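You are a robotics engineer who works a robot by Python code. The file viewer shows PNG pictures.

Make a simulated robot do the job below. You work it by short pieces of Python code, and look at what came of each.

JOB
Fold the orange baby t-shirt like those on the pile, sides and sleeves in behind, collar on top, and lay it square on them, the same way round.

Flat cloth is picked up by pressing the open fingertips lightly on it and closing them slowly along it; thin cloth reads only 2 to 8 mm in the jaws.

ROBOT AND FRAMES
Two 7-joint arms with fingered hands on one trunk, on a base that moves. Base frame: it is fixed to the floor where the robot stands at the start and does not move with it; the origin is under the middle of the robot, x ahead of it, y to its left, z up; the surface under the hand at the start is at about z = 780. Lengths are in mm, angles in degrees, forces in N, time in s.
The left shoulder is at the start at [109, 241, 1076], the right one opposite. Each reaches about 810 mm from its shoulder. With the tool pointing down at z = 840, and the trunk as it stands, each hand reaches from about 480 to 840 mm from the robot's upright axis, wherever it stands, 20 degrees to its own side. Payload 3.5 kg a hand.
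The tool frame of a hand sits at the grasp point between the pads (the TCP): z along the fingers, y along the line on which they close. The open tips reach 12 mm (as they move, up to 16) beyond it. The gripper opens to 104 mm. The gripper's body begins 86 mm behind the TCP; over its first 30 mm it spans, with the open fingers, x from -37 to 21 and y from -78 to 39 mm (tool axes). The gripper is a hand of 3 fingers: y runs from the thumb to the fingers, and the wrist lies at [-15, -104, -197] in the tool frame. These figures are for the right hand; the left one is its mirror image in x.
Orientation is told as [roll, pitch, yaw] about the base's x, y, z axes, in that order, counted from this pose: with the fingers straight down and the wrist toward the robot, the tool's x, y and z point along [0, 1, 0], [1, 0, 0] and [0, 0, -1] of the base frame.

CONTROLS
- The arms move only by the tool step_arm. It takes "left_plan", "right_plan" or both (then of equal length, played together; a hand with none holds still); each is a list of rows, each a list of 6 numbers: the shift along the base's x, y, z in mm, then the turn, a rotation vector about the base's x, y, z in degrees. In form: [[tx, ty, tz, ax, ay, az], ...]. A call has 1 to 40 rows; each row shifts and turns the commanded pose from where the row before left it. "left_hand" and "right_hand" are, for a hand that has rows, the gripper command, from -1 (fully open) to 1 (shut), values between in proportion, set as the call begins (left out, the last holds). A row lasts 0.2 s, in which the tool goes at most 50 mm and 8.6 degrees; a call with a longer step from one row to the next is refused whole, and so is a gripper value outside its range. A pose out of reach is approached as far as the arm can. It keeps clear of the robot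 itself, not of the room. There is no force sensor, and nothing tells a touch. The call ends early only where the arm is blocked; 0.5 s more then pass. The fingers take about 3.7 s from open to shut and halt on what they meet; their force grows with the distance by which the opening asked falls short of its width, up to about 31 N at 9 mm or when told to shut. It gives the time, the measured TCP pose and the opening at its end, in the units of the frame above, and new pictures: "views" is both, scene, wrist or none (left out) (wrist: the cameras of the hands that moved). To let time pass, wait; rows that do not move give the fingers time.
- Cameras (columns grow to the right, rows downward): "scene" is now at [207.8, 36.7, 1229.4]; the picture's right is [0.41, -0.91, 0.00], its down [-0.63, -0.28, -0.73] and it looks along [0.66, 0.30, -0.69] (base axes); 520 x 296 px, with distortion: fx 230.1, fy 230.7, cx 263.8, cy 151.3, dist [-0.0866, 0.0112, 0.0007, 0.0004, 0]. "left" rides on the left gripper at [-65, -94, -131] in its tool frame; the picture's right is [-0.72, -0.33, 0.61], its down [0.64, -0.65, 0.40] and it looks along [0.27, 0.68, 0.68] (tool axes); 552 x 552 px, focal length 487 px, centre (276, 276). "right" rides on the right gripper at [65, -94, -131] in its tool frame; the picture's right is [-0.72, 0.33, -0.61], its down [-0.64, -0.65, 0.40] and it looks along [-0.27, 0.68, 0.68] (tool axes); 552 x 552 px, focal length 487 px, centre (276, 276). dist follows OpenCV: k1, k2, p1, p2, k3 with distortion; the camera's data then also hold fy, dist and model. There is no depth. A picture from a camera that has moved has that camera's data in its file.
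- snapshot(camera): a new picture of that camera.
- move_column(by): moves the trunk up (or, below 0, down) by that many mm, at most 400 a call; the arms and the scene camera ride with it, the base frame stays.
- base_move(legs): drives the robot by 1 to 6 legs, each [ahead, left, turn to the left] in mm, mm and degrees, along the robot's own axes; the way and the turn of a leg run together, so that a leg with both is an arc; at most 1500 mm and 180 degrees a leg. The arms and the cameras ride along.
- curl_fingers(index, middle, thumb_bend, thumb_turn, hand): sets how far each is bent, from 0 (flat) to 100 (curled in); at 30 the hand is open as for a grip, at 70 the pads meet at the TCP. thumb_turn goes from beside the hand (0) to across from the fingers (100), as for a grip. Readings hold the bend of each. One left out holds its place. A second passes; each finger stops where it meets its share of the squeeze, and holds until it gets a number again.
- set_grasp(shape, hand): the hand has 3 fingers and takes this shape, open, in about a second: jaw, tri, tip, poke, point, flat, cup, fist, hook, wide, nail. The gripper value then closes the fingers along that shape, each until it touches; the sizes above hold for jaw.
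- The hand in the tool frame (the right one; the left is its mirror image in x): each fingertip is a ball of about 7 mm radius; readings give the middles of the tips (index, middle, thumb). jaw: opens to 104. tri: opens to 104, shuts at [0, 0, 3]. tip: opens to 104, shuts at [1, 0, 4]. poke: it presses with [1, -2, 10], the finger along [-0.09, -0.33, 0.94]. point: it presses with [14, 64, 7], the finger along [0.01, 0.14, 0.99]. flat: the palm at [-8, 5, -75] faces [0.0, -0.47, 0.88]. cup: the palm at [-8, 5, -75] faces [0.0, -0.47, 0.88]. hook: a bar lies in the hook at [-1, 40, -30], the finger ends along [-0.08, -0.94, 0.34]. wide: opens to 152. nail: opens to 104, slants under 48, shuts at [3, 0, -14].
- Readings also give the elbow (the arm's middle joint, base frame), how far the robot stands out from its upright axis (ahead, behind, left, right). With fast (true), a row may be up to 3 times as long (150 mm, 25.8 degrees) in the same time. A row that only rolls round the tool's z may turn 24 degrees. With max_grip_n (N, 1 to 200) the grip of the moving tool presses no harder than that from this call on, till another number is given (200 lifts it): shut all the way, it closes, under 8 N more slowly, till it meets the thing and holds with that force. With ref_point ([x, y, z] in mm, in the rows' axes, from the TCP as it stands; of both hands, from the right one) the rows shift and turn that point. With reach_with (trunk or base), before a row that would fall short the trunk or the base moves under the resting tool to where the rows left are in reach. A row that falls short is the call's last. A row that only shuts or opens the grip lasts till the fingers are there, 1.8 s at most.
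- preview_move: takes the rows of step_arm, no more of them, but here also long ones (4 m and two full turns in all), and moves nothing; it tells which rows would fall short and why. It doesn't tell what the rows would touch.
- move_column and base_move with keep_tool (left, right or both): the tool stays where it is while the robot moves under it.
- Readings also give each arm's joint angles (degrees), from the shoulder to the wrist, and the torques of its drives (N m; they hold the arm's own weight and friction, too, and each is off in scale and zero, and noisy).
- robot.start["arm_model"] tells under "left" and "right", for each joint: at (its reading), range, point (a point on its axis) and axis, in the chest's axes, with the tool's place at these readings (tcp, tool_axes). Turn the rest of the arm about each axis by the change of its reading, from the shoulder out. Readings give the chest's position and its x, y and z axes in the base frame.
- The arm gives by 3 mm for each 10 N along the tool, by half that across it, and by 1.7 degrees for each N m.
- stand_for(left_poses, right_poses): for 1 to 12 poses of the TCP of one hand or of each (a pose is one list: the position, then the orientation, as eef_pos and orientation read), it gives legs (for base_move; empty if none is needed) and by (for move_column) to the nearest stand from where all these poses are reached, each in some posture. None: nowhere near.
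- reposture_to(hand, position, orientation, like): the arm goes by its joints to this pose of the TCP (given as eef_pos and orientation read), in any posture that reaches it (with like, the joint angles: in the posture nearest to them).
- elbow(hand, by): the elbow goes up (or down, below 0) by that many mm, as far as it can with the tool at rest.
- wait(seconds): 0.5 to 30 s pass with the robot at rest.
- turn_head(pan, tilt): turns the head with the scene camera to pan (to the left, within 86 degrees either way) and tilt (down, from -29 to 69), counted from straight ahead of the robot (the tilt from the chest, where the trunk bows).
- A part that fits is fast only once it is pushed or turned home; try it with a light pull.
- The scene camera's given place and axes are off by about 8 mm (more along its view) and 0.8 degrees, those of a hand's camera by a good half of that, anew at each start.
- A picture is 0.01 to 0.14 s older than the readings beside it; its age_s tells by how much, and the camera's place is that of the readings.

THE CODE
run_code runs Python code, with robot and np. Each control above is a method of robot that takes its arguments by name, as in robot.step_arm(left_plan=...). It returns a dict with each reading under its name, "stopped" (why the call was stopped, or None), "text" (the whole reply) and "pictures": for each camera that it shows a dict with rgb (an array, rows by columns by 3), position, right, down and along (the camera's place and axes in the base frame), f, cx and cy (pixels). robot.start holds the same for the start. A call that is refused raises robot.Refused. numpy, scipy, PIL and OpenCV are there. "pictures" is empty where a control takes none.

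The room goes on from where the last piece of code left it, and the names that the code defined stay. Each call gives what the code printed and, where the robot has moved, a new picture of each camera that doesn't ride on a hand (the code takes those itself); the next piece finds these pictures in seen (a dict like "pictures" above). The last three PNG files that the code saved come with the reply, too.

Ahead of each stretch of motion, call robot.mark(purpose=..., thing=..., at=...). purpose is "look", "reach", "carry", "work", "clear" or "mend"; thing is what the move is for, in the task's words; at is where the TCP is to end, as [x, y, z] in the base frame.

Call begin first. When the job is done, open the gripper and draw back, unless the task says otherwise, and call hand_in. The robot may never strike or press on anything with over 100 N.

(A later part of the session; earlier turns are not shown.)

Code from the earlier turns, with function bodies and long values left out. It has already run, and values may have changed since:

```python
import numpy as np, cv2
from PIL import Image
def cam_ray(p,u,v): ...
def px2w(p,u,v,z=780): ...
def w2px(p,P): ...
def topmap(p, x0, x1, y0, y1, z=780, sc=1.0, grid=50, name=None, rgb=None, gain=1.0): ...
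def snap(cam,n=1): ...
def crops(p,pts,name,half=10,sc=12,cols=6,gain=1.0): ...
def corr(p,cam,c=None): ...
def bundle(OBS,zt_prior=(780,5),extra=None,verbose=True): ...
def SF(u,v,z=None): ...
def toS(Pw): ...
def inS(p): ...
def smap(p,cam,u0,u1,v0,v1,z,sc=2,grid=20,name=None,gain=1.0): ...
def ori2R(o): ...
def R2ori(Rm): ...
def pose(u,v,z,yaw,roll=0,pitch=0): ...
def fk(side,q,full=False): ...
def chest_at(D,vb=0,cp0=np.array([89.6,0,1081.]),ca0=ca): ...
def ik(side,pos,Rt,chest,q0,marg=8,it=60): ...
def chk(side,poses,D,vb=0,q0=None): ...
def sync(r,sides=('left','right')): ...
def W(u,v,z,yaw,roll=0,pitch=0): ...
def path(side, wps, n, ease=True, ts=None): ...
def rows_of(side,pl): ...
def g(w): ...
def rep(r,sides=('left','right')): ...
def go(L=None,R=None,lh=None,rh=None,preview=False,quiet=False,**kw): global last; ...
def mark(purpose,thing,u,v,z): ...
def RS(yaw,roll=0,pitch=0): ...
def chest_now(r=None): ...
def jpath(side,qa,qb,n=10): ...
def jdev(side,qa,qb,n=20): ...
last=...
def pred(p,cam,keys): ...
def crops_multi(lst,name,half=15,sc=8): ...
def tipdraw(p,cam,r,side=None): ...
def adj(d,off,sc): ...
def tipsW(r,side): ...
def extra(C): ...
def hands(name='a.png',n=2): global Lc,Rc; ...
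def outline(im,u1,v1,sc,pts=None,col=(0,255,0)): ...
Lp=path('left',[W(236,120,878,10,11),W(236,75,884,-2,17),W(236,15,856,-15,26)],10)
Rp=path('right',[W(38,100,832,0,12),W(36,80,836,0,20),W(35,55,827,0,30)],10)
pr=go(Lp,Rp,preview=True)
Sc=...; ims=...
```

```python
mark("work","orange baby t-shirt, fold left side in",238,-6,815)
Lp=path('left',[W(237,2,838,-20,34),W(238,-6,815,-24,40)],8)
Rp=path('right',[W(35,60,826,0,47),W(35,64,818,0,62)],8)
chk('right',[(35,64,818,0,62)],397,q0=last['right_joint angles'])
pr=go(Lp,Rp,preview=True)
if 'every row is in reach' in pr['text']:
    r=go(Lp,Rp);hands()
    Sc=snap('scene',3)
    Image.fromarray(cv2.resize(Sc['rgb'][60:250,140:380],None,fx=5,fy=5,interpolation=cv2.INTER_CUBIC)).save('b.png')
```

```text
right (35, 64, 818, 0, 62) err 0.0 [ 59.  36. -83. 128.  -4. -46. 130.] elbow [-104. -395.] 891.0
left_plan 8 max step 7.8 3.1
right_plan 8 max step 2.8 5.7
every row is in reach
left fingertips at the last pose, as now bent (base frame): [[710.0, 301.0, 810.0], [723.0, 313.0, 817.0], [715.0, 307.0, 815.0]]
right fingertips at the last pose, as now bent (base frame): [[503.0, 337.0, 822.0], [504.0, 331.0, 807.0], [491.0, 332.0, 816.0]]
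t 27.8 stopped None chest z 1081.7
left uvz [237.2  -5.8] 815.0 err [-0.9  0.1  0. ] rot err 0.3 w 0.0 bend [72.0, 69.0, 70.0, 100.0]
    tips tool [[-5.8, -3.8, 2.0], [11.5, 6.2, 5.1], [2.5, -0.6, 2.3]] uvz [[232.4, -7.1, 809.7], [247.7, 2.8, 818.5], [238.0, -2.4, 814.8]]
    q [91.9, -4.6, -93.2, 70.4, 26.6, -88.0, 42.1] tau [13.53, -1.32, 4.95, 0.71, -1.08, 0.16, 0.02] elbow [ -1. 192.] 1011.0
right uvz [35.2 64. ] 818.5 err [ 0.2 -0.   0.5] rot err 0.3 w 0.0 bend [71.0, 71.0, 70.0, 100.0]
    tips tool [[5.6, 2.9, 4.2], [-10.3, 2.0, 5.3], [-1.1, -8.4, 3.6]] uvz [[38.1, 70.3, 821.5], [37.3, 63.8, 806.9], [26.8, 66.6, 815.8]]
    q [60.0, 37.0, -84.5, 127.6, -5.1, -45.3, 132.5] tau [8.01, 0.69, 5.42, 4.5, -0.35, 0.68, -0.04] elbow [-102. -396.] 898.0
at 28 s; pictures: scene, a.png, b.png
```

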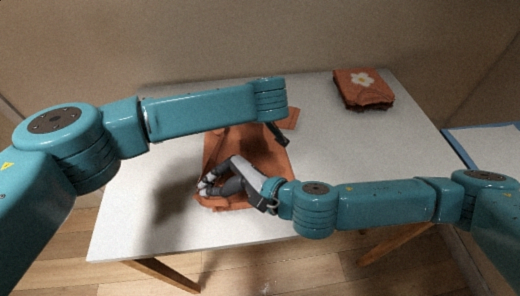

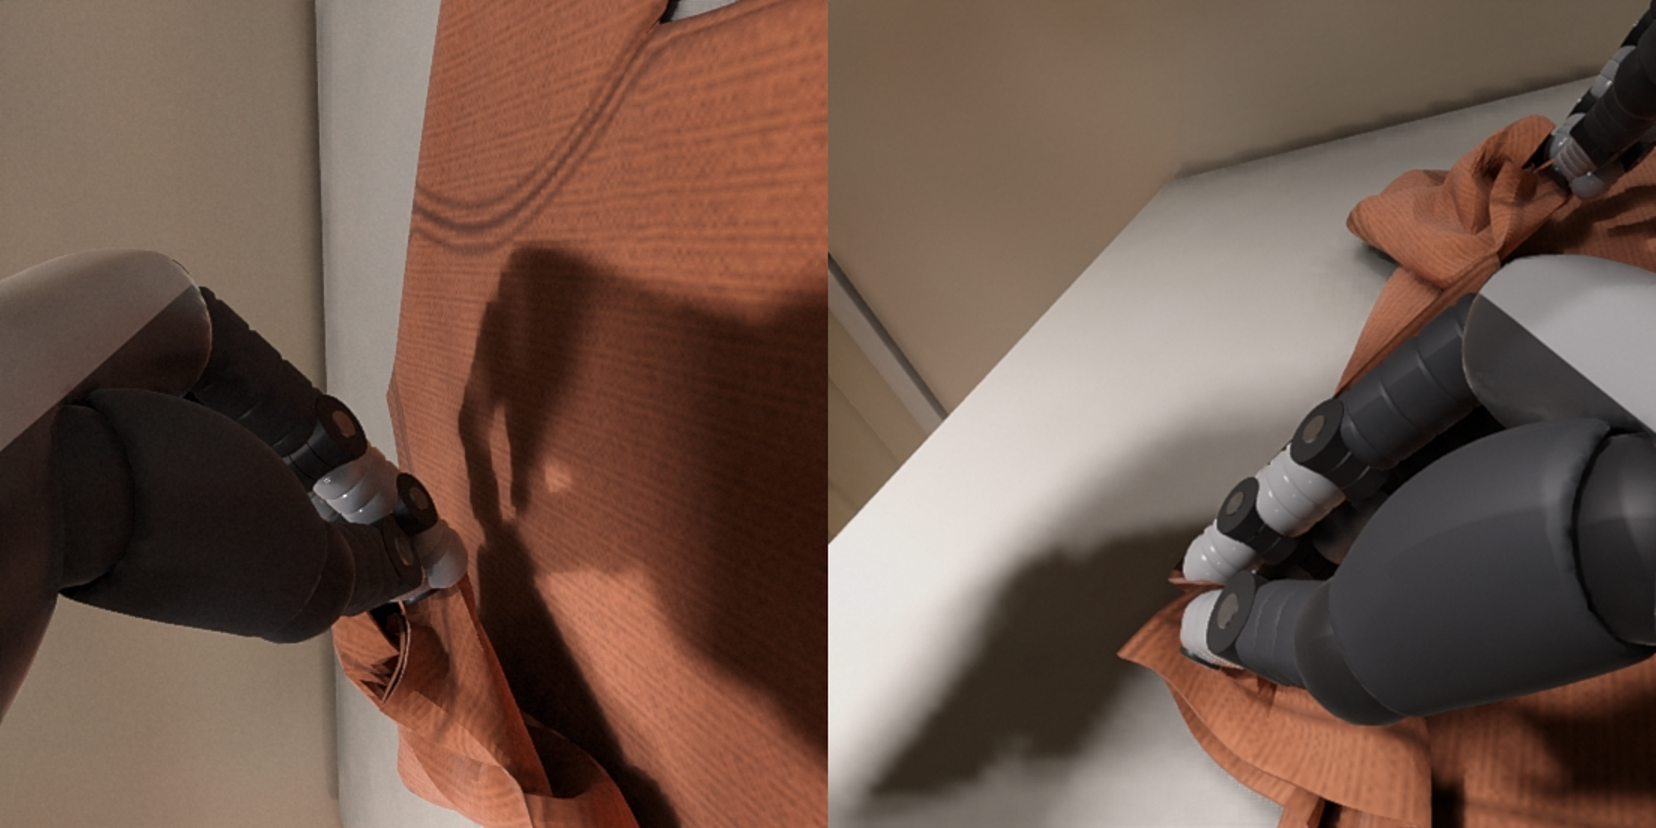

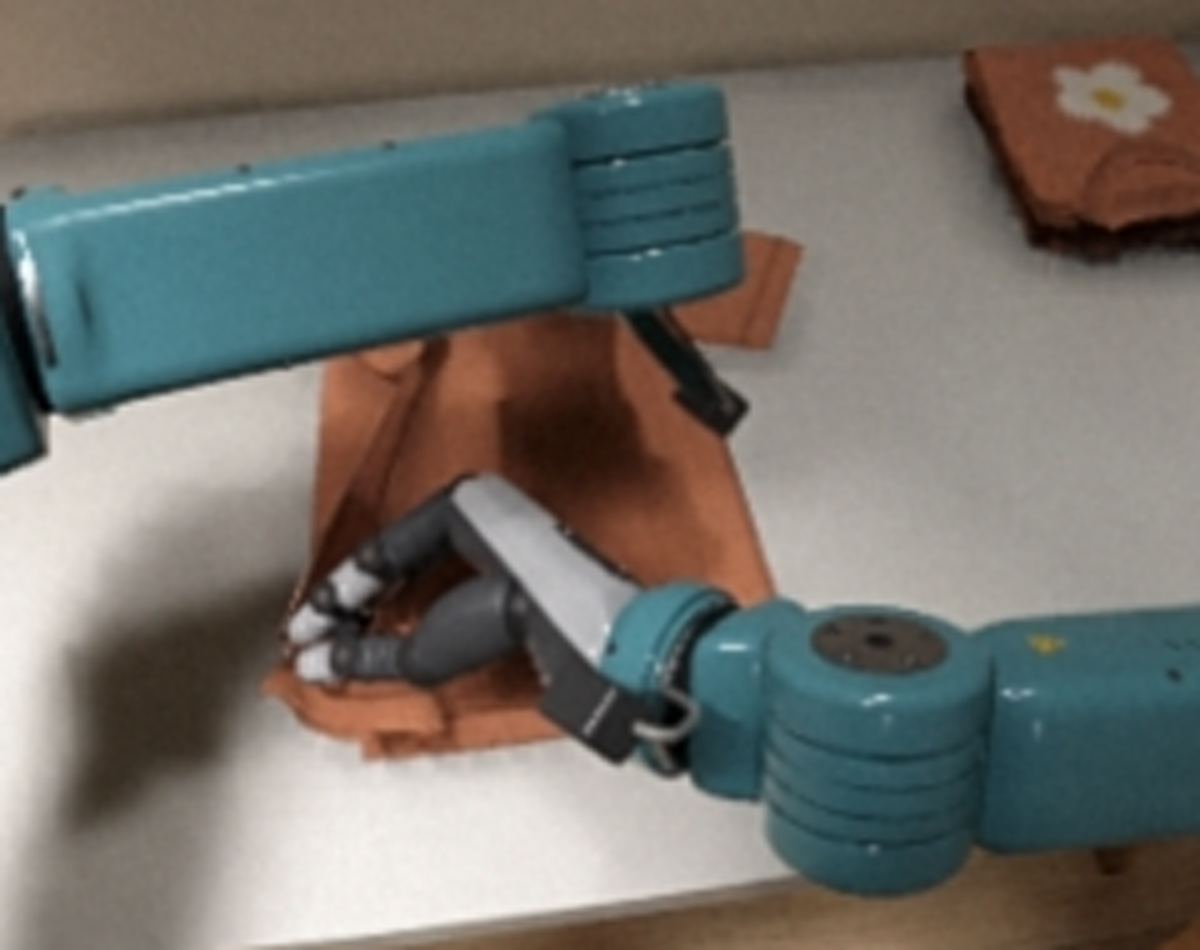

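```python
mark("mend","orange baby t-shirt, doubled hem corner",38,102,842)
Rp=path('right',[W(36,86,830,0,66),W(38,102,842,0,70)],6)
pr=go(R=Rp,preview=True)
def look(crop=(60,250,140,380)):
    global Sc
    hands();Sc=snap('scene',3)
    Image.fromarray(cv2.resize(Sc['rgb'][crop[0]:crop[1],crop[2]:crop[3]],None,fx=5,fy=5,interpolation=cv2.INTER_CUBIC)).save('b.png')
if 'every row is in reach' in pr['text']:
    r=go(R=Rp);look()
```

```text
right_plan 6 max step 10.1 1.9
every row is in reach
right fingertips at the last pose, as now bent (base frame): [[499.0, 375.0, 847.0], [499.0, 370.0, 831.0], [487.0, 370.0, 840.0]]
t 29.6 stopped None chest z 1080.5
right uvz [ 39.1 101.5] 842.1 err [ 1.2 -0.2  0.1] rot err 0.4 w 0.0 bend [71.0, 71.0, 70.0, 100.0]
    tips tool [[5.6, 2.9, 4.2], [-10.3, 2.0, 5.3], [-1.1, -8.4, 3.6]] uvz [[42.0, 107.4, 846.0], [41.2, 103.0, 830.6], [30.7, 104.6, 839.8]]
    q [56.7, 30.6, -80.9, 123.9, -9.9, -42.5, 136.9] tau [7.93, -1.13, 4.64, 6.24, -0.47, 1.16, -0.07] elbow [-101. -367.] 876.0
at 30 s; pictures: scene, a.png, b.png
```

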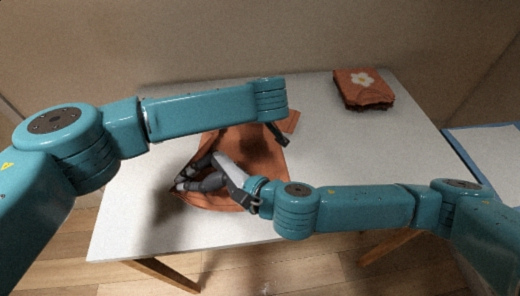

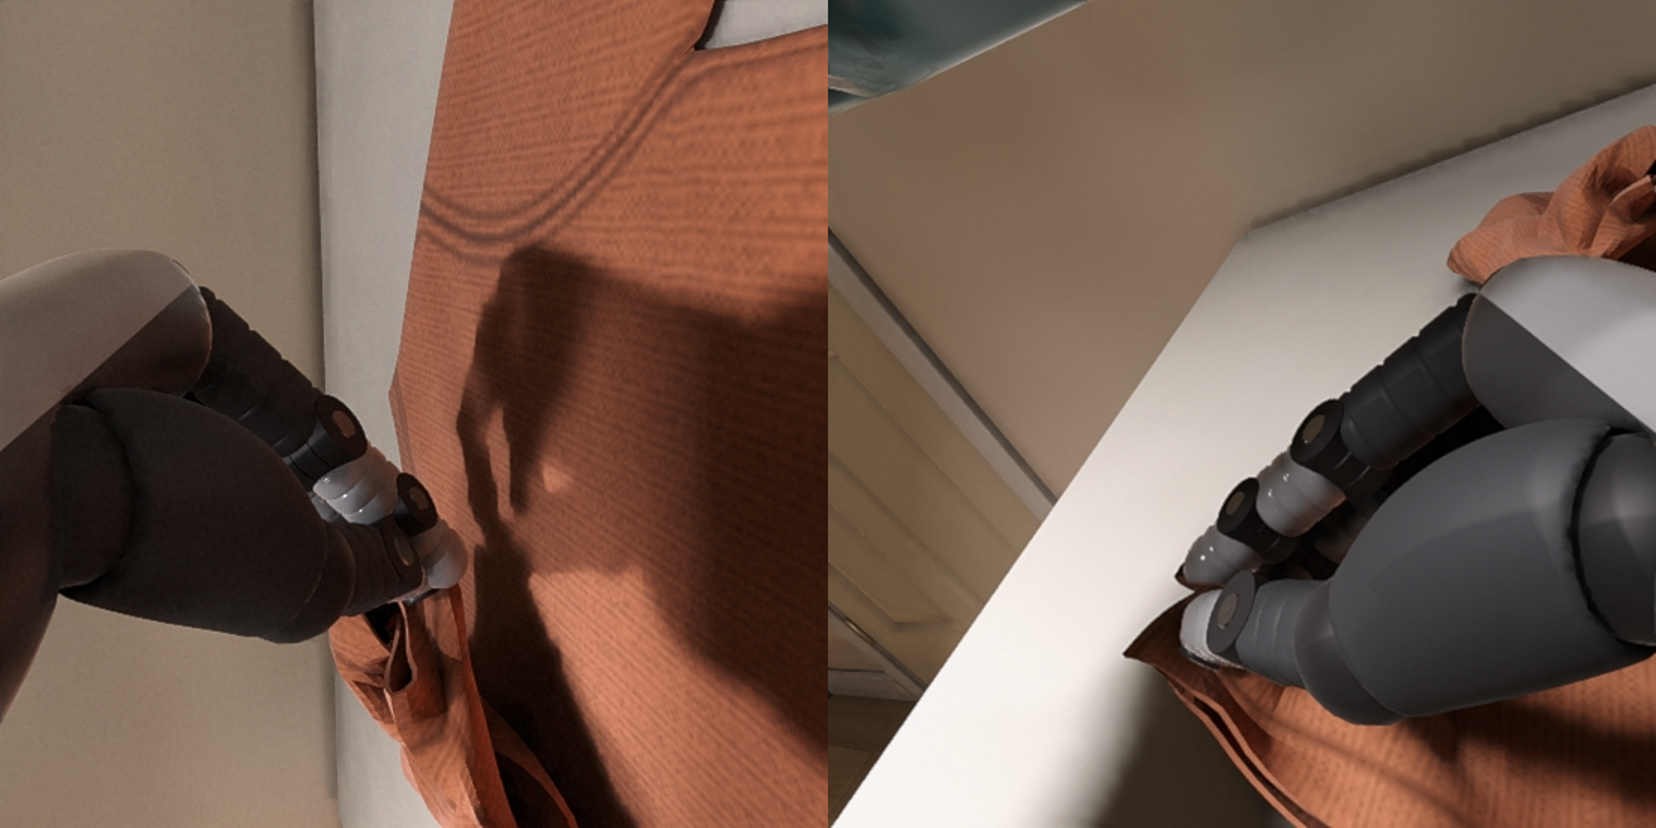

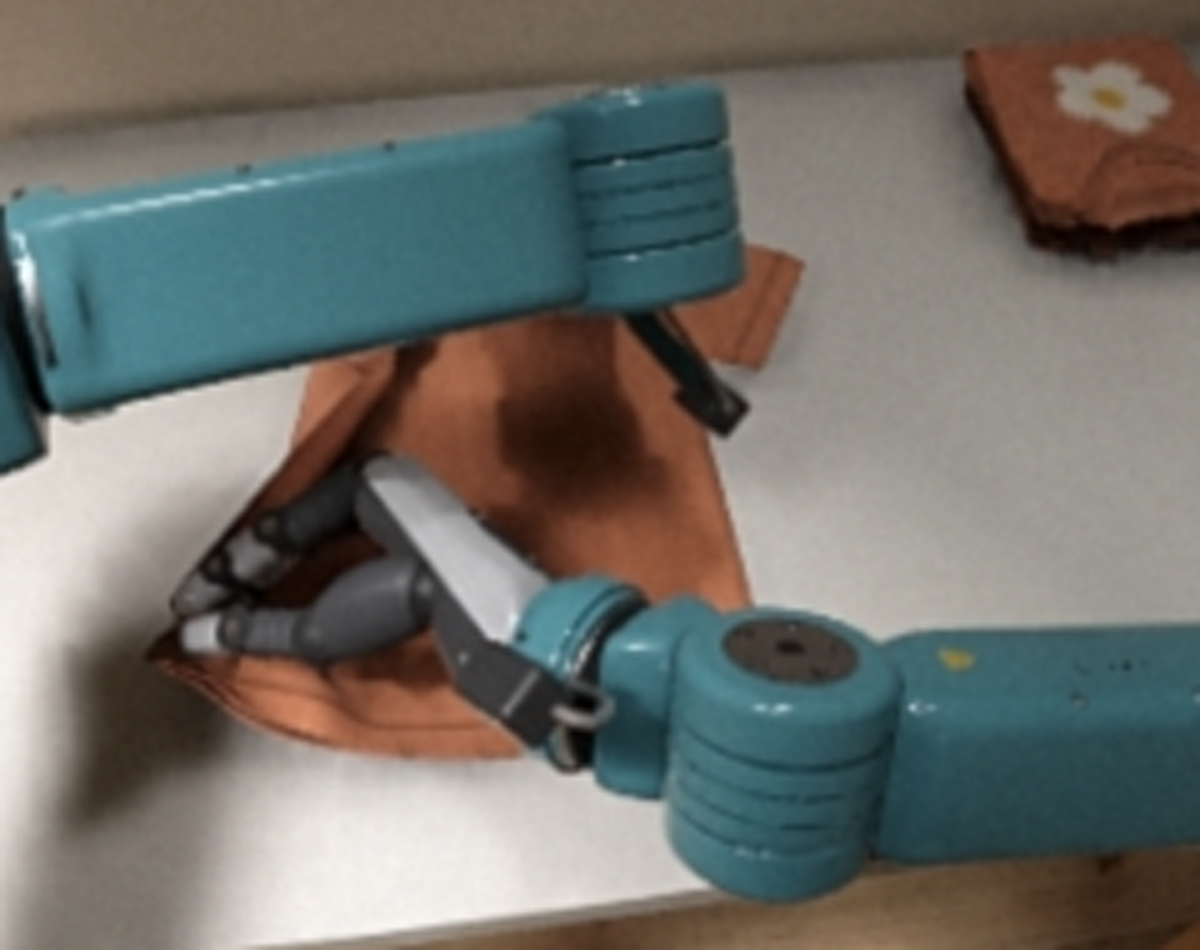

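```python
def maps(name='b.png',z=783.5,box=(-60,400,-240,260),sc=1.1,ol=True):
    ims=[smap(p,c,*box,z,sc=sc,grid=50) for p,c in((Sc,'scene'),(Lc,'left'),(Rc,'right'))]
    if ol: ims=[outline(i,box[1],box[3],sc) for i in ims]
    Image.fromarray(np.hstack(ims)).save(name)
maps()
```

```text
at 30 s; pictures: b.png
```

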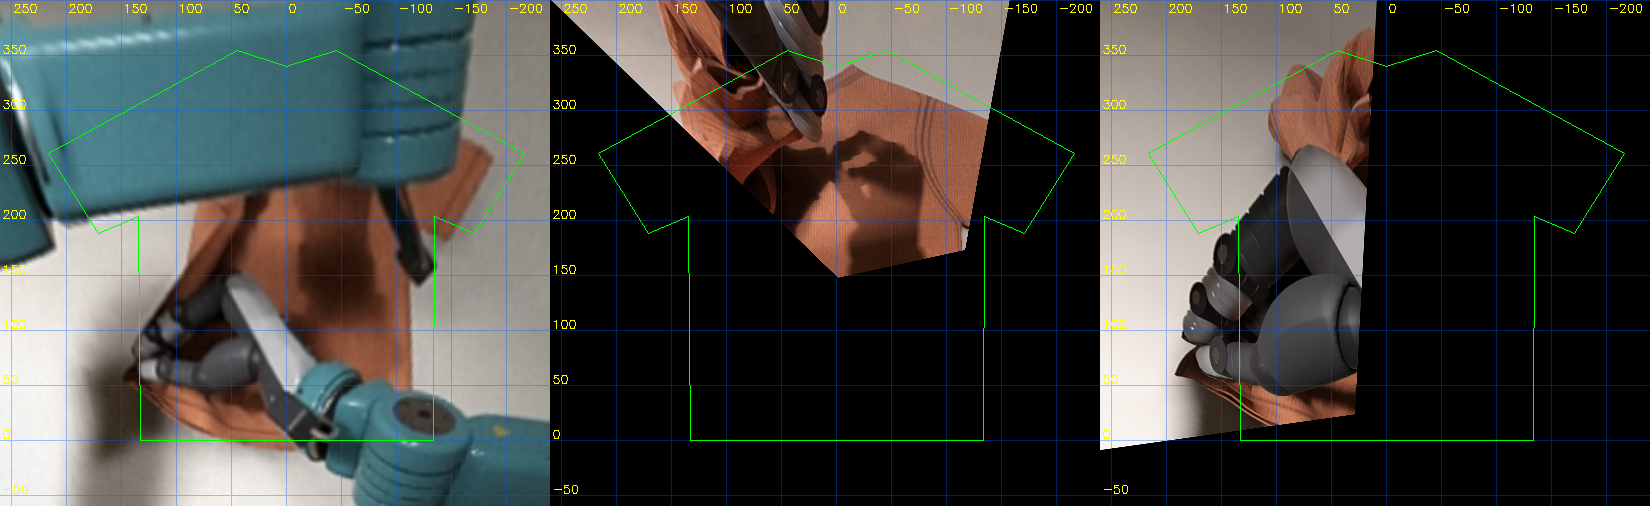

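```python
mark("work","orange baby t-shirt, fold left side in",30,56,826)
Rp=path('right',[W(37,80,862,0,68),W(34,58,858,0,66),W(30,56,826,0,63)],10)
pr=go(R=Rp,preview=True)
if 'every row is in reach' in pr['text']:
    r=go(R=Rp);look()
```

```text
right_plan 10 max step 13.7 1.0
every row is in reach
right fingertips at the last pose, as now bent (base frame): [[500.0, 328.0, 830.0], [501.0, 322.0, 815.0], [489.0, 323.0, 824.0]]
t 32.1 stopped None chest z 1081.4
right uvz [30.7 55.8] 826.3 err [ 0.8 -0.1  0.3] rot err 0.3 w 0.0 bend [71.0, 71.0, 70.0, 100.0]
    tips tool [[5.6, 2.9, 4.2], [-10.3, 2.0, 5.3], [-1.1, -8.4, 3.6]] uvz [[33.6, 62.1, 829.4], [32.8, 55.9, 814.7], [22.4, 58.5, 823.7]]
    q [58.7, 39.0, -83.0, 129.9, -5.2, -44.7, 132.5] tau [7.25, 0.46, 5.19, 5.2, -0.4, 0.65, -0.04] elbow [-109. -405.] 898.0
at 32 s; pictures: scene, a.png, b.png
```

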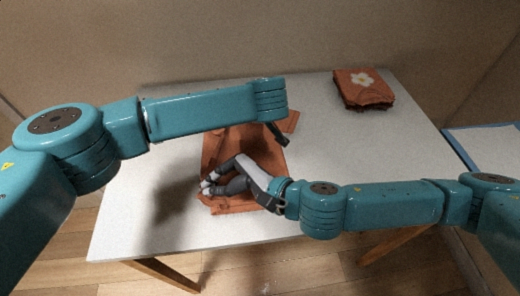

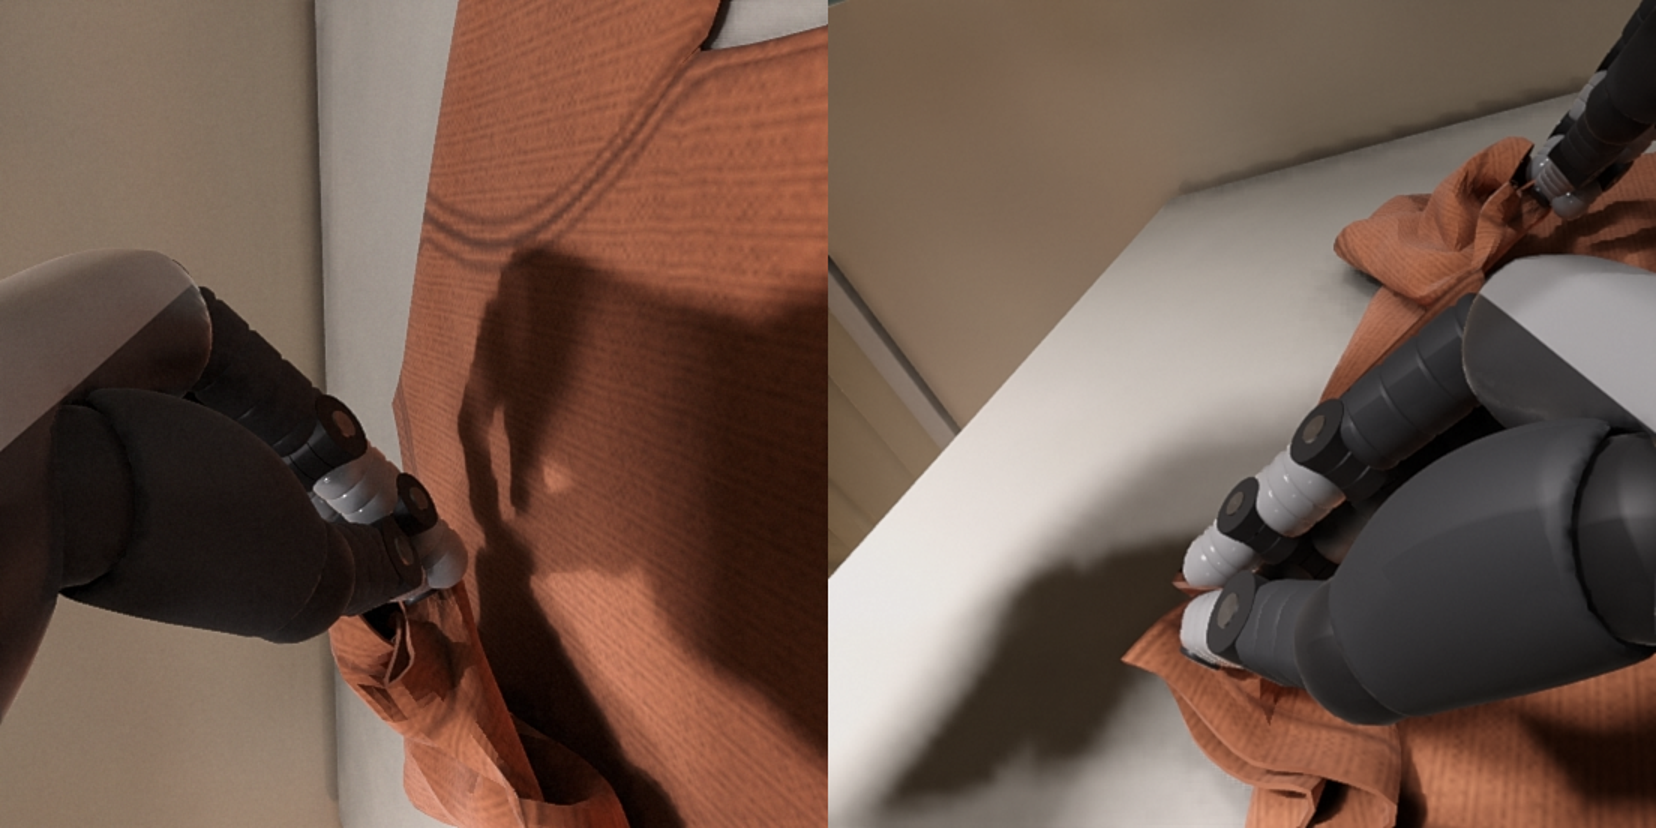

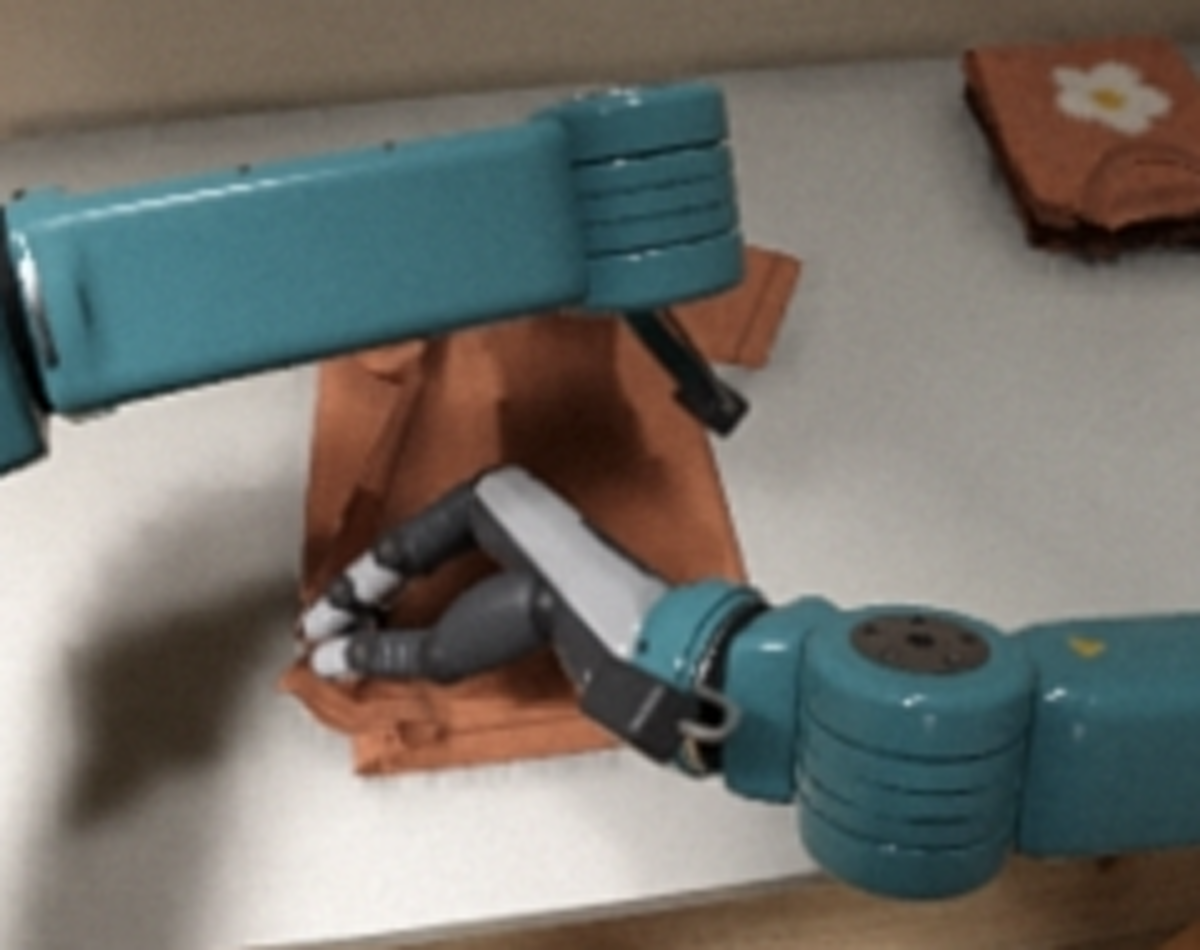

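```python
mark("clear","orange baby t-shirt, left sleeve",232,0,880)
Lp=[W(239,-8,810,-24,40),W(240,-10,806,-24,40)]
r=go(Lp,quiet=True)
Lp=[W(240,-10,806,-24,40)]*5+path('left',[W(240,-22,822,-24,36),W(225,10,885,-25,10)],8)
r=go(Lp,lh=g(40));look()
```

```text
t 36.8 stopped None chest z 1081.0
left uvz [224.6   9.7] 884.9 err [-0.3 -0.4 -0.1] rot err 0.2 w 39.5 bend [55.0, 54.0, 54.0, 100.0]
    tips tool [[-6.3, 27.4, 4.4], [11.1, 26.8, 4.8], [0.0, -27.9, 2.8]] uvz [[247.2, -6.8, 879.4], [253.9, 9.1, 882.0], [199.5, 21.9, 882.2]]
    q [92.8, 12.4, -73.1, 86.2, 45.5, -82.5, 40.3] tau [14.23, -0.98, 5.16, 1.27, -0.58, 0.2, -0.01] elbow [  4. 283.] 1024.0
at 37 s; pictures: scene, a.png, b.png
```

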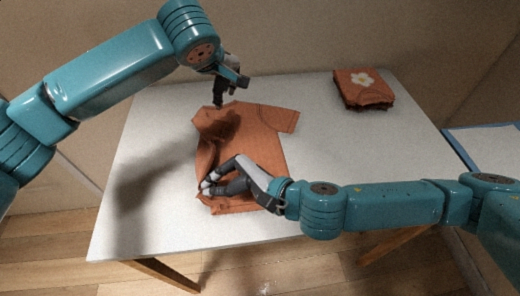

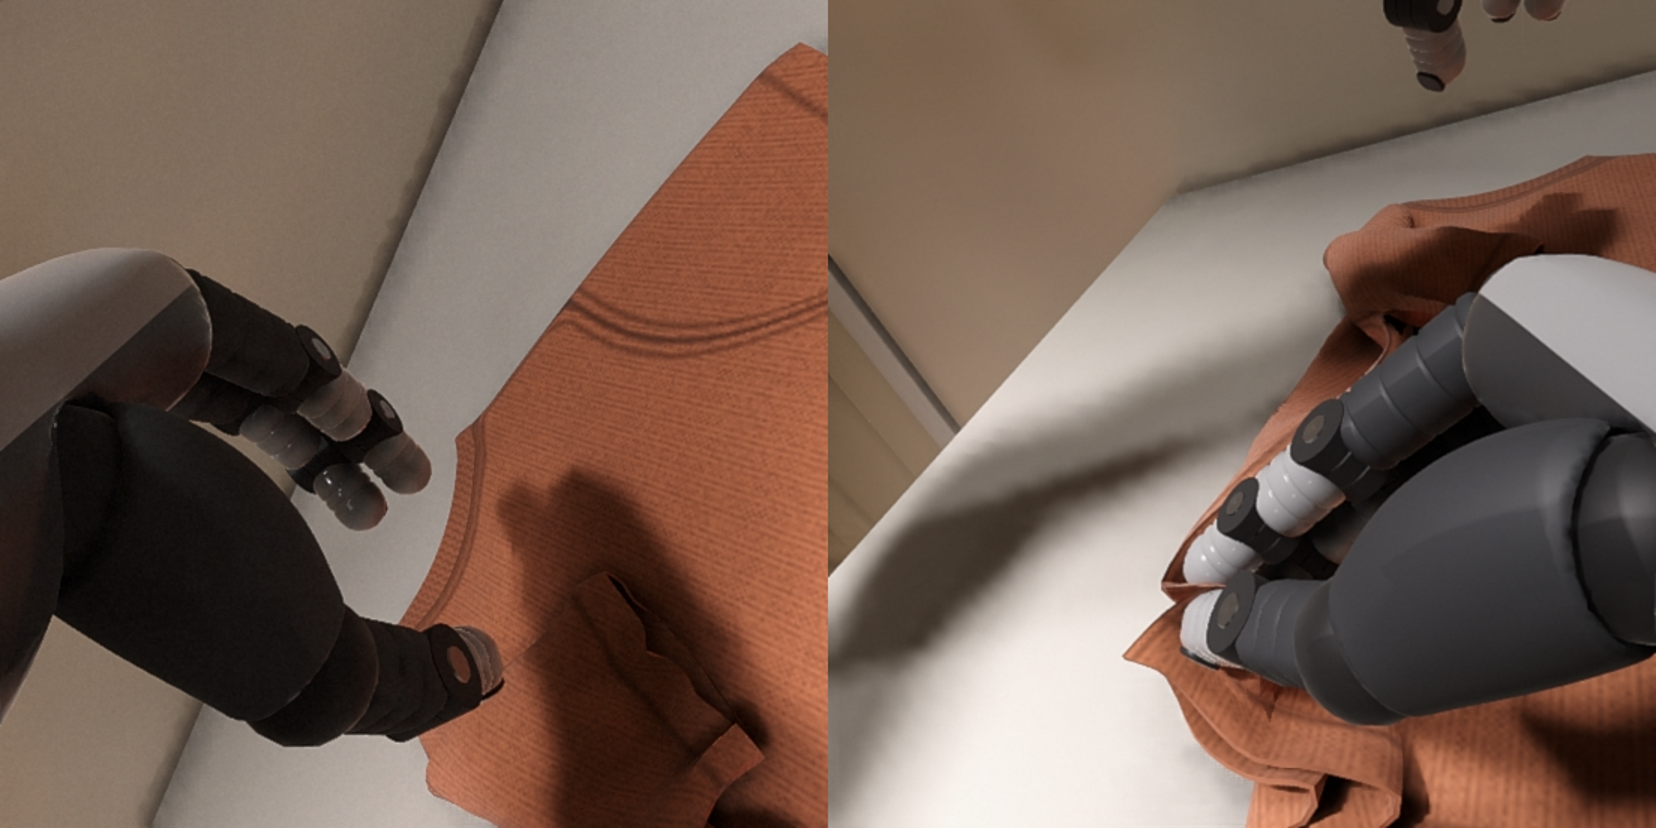

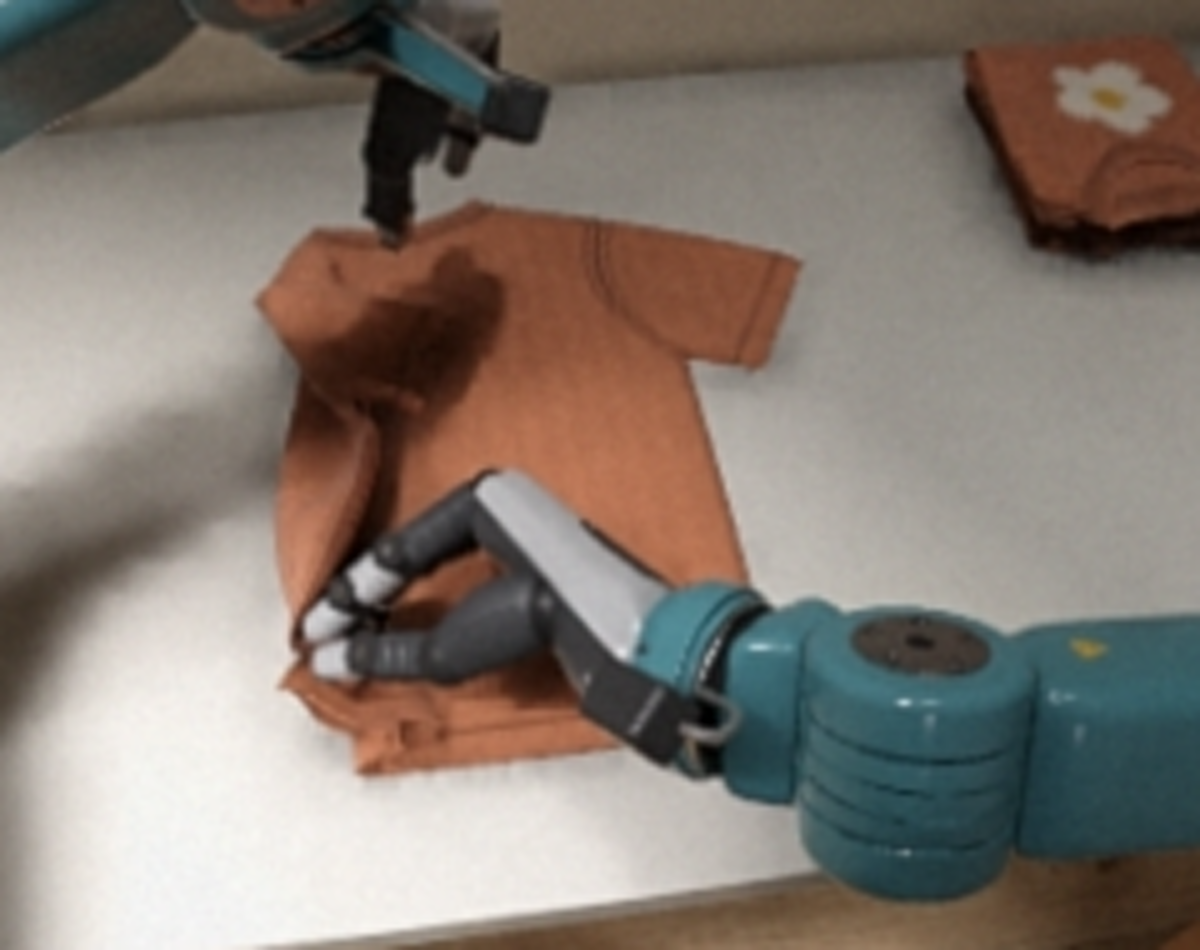

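```python
mark("clear","orange baby t-shirt, left hem corner",40,-40,880)
r=go(R=[W(30,54,822,0,63),W(30,52,819,0,63)],quiet=True)
Rp=[W(30,52,819,0,63)]*5+path('right',[W(30,15,828,0,60),W(45,-50,885,0,35)],9)
r=go(R=Rp,rh=g(36));look()
smap(Sc,'scene',-60,400,-240,260,788,sc=2,grid=50,name='c.png');
```

```text
t 41.6 stopped None chest z 1081.2
right uvz [ 44.5 -49.7] 885.9 err [-0.5  0.2  0.9] rot err 0.1 w 35.7 bend [56.0, 56.0, 56.0, 100.0]
    tips tool [[6.1, 24.9, 3.9], [-10.3, 26.2, 3.6], [0.0, -25.8, 2.5]] uvz [[69.4, -42.4, 886.2], [70.8, -56.0, 877.1], [18.7, -48.3, 883.8]]
    q [91.4, 51.3, -86.1, 142.9, 37.7, -65.5, 111.9] tau [8.86, 0.47, 6.43, 1.55, -0.56, 0.21, -0.07] elbow [ -82. -454.] 1031.0
at 42 s; pictures: scene, a.png, b.png, c.png
```

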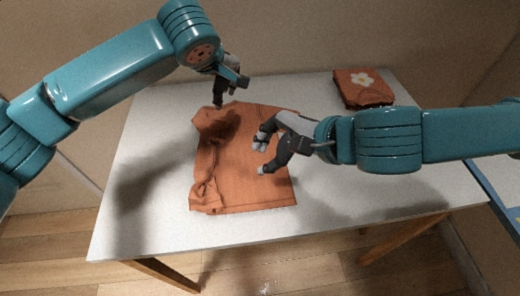

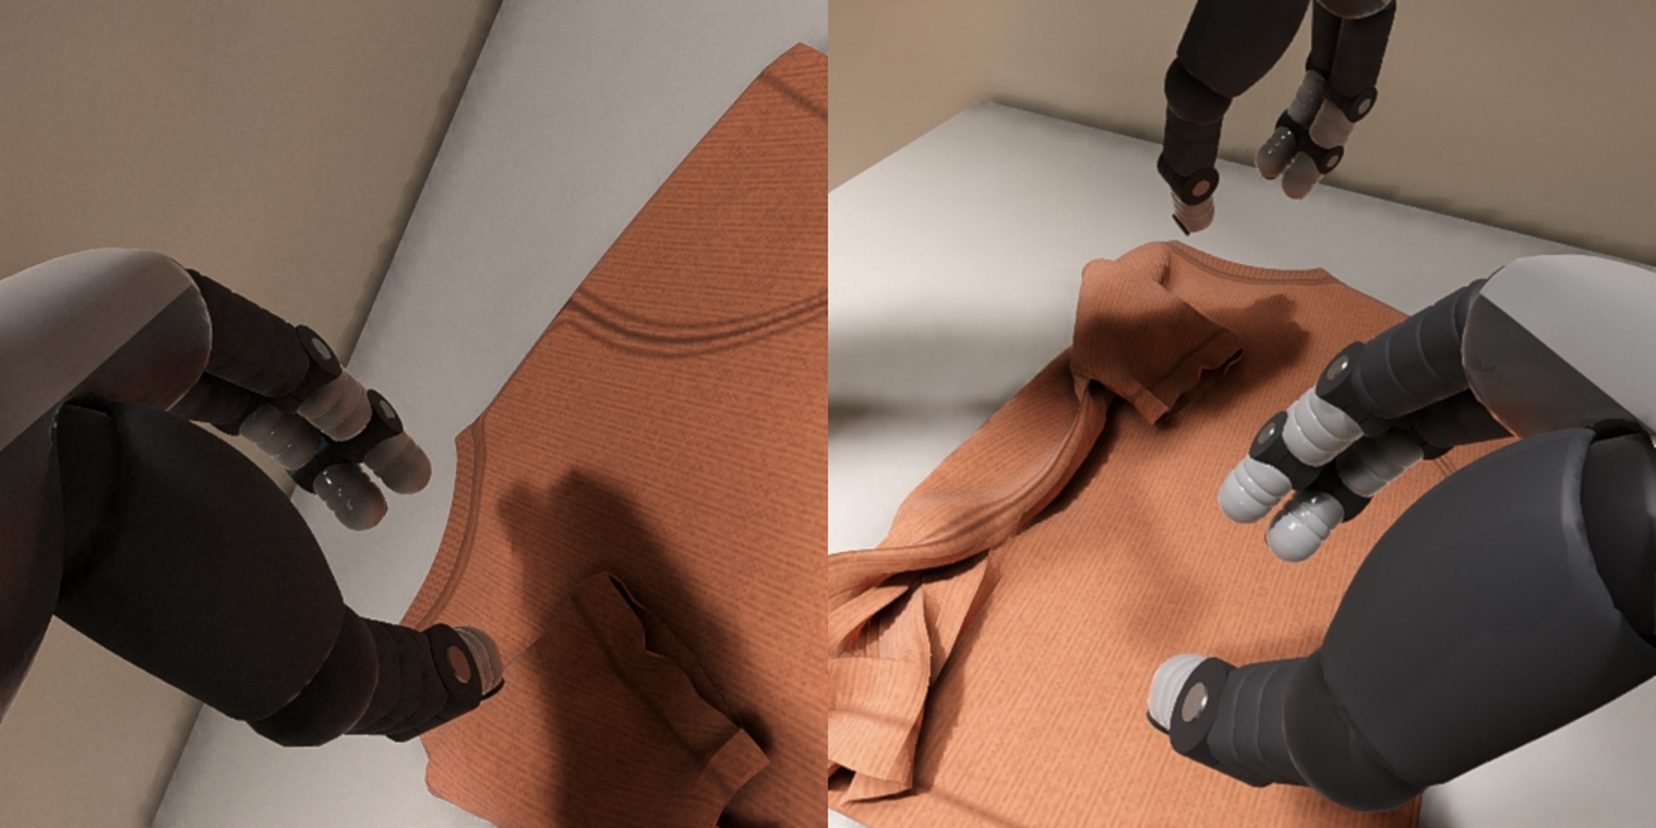

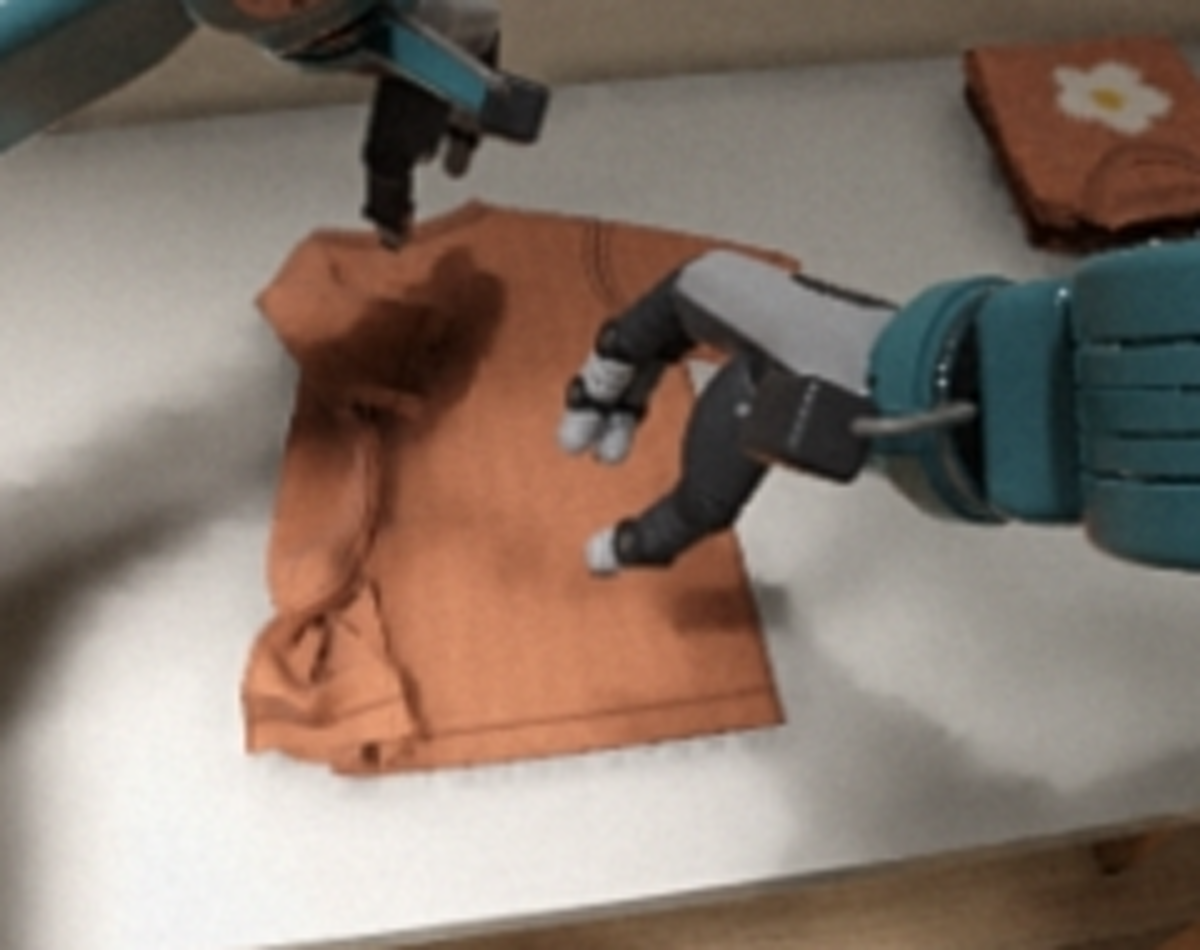

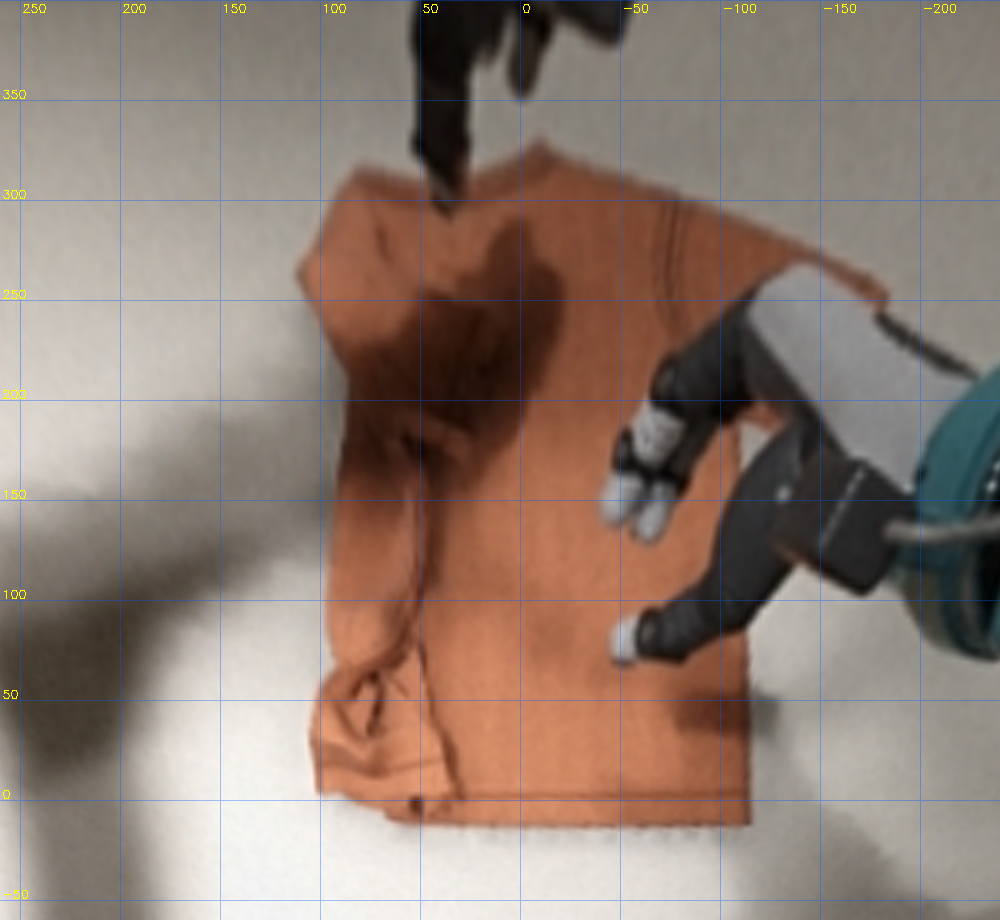

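```python
q0=last['left_joint angles']
chk('left',[(20,140,850,-70,0,-20),(18,110,800,-85,0,-30),(18,135,815,-85,0,-10),(18,90,845,-85,0,25),(18,50,810,-85,0,45),(18,50,810,-85,0,55),(18,50,810,-85,0,65)],397,q0=q0)
print()
chk('left',[(18,110,800,-60,0,-30),(18,50,810,-60,0,45),(18,50,810,-60,20,50),(18,50,810,-100,0,55)],397,q0=q0)
```

```text
left (20, 140, 850, -70, 0, -20) err 0.0 [ 68.  74. -67. 133.  93. -33. -22.] elbow [-193.  522.] 1018.0
left (18, 110, 800, -85, 0, -30) err 0.0 [ 50.  62. -58. 118. 120. -38. -66.] elbow [-180.  496.] 953.0
left (18, 135, 815, -85, 0, -10) err 0.0 [ 65.  61. -61. 124.  96. -53. -35.] elbow [-151.  493.] 980.0
left (18, 90, 845, -85, 0, 25) err 0.0 [ 90.  31. -76. 118.  82. -89.  -0.] elbow [-22. 373.] 1017.0
left (18, 50, 810, -85, 0, 45) err 0.0 [  93.   10.  -87.  100.   79. -101.    5.] elbow [  8. 264.] 1016.0
left (18, 50, 810, -85, 0, 55) err 0.0 [  94.    3.  -91.   92.   81. -107.    4.] elbow [  9. 228.] 1020.0
left (18, 50, 810, -85, 0, 65) err 0.0 [  99.   -4. -101.   83.   88. -107.    4.] elbow [  9. 189.] 1043.0

left (18, 110, 800, -60, 0, -30) err 0.0 [ 61.  71. -81. 135.  29. -12.  30.] elbow [-194.  517.] 995.0
left (18, 50, 810, -60, 0, 45) err 0.0 [ 95.  12. -89.  97.  84. -97.  25.] elbow [  9. 275.] 1027.0
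left (18, 50, 810, -60, 20, 50) err 0.0 [  99.    4.  -97.  100.   77. -102.   22.] elbow [ 13. 233.] 1044.0
left (18, 50, 810, -100, 0, 55) err 0.0 [  98.    3.  -97.   97.   82. -102.   -5.] elbow [ 13. 225.] 1041.0
at 42 s; pictures: none, as the robot has not moved
```

```python
mark("mend","orange baby t-shirt, left hem corner",22,135,828)
Lp=path('left',[W(120,110,890,-55,0,-8),W(22,135,828,-82,0,-25)],13)
Rp=path('right',[W(130,-150,900,-8,15),W(200,-205,890,-20,0)],13)
pr=go(Lp,Rp,preview=True)
if 'every row is in reach' in pr['text']:
    r=go(Lp,Rp,lh=g(36));look()
```

```text
left_plan 13 max step 26.0 7.1
right_plan 13 max step 23.0 4.4
every row is in reach
left fingertips at the last pose, as now bent (base frame): [[478.0, 371.0, 836.0], [494.0, 377.0, 836.0], [466.0, 421.0, 813.0]]
right fingertips at the last pose, as now bent (base frame): [[743.0, 103.0, 887.0], [742.0, 86.0, 887.0], [692.0, 104.0, 888.0]]
t 44.7 stopped None chest z 1081.0
left uvz [ 21.9 134.1] 827.5 err [ 0.1 -0.9 -0.5] rot err 0.1 w 36.5 bend [56.0, 56.0, 56.0, 100.0]
    tips tool [[-6.2, 25.6, 4.4], [11.2, 24.7, 3.9], [0.4, -25.3, 2.7]] uvz [[19.2, 108.4, 834.3], [36.3, 111.8, 834.4], [19.3, 155.7, 814.4]]
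    q [54.3, 65.6, -55.0, 122.0, 113.1, -41.4, -53.6] tau [7.98, 4.92, 4.38, 1.97, 0.17, 0.31, 0.13] elbow [-187.  508.] 975.0
right uvz [ 200.4 -204.7] 890.7 err [0.4 0.3 0.7] rot err 0.4 w 35.7 bend [56.0, 56.0, 56.0, 100.0]
    tips tool [[6.1, 24.9, 3.9], [-10.3, 26.2, 3.6], [0.0, -25.8, 2.5]] uvz [[225.9, -207.4, 886.8], [221.6, -223.3, 887.0], [176.2, -196.0, 888.2]]
    q [107.6, 43.5, -91.8, 107.6, 55.6, -86.0, 85.7] tau [11.42, -0.49, 7.32, 0.37, -0.63, -0.09, 0.08] elbow [ -49. -423.] 1089.0
at 45 s; pictures: scene, a.png, b.png
```

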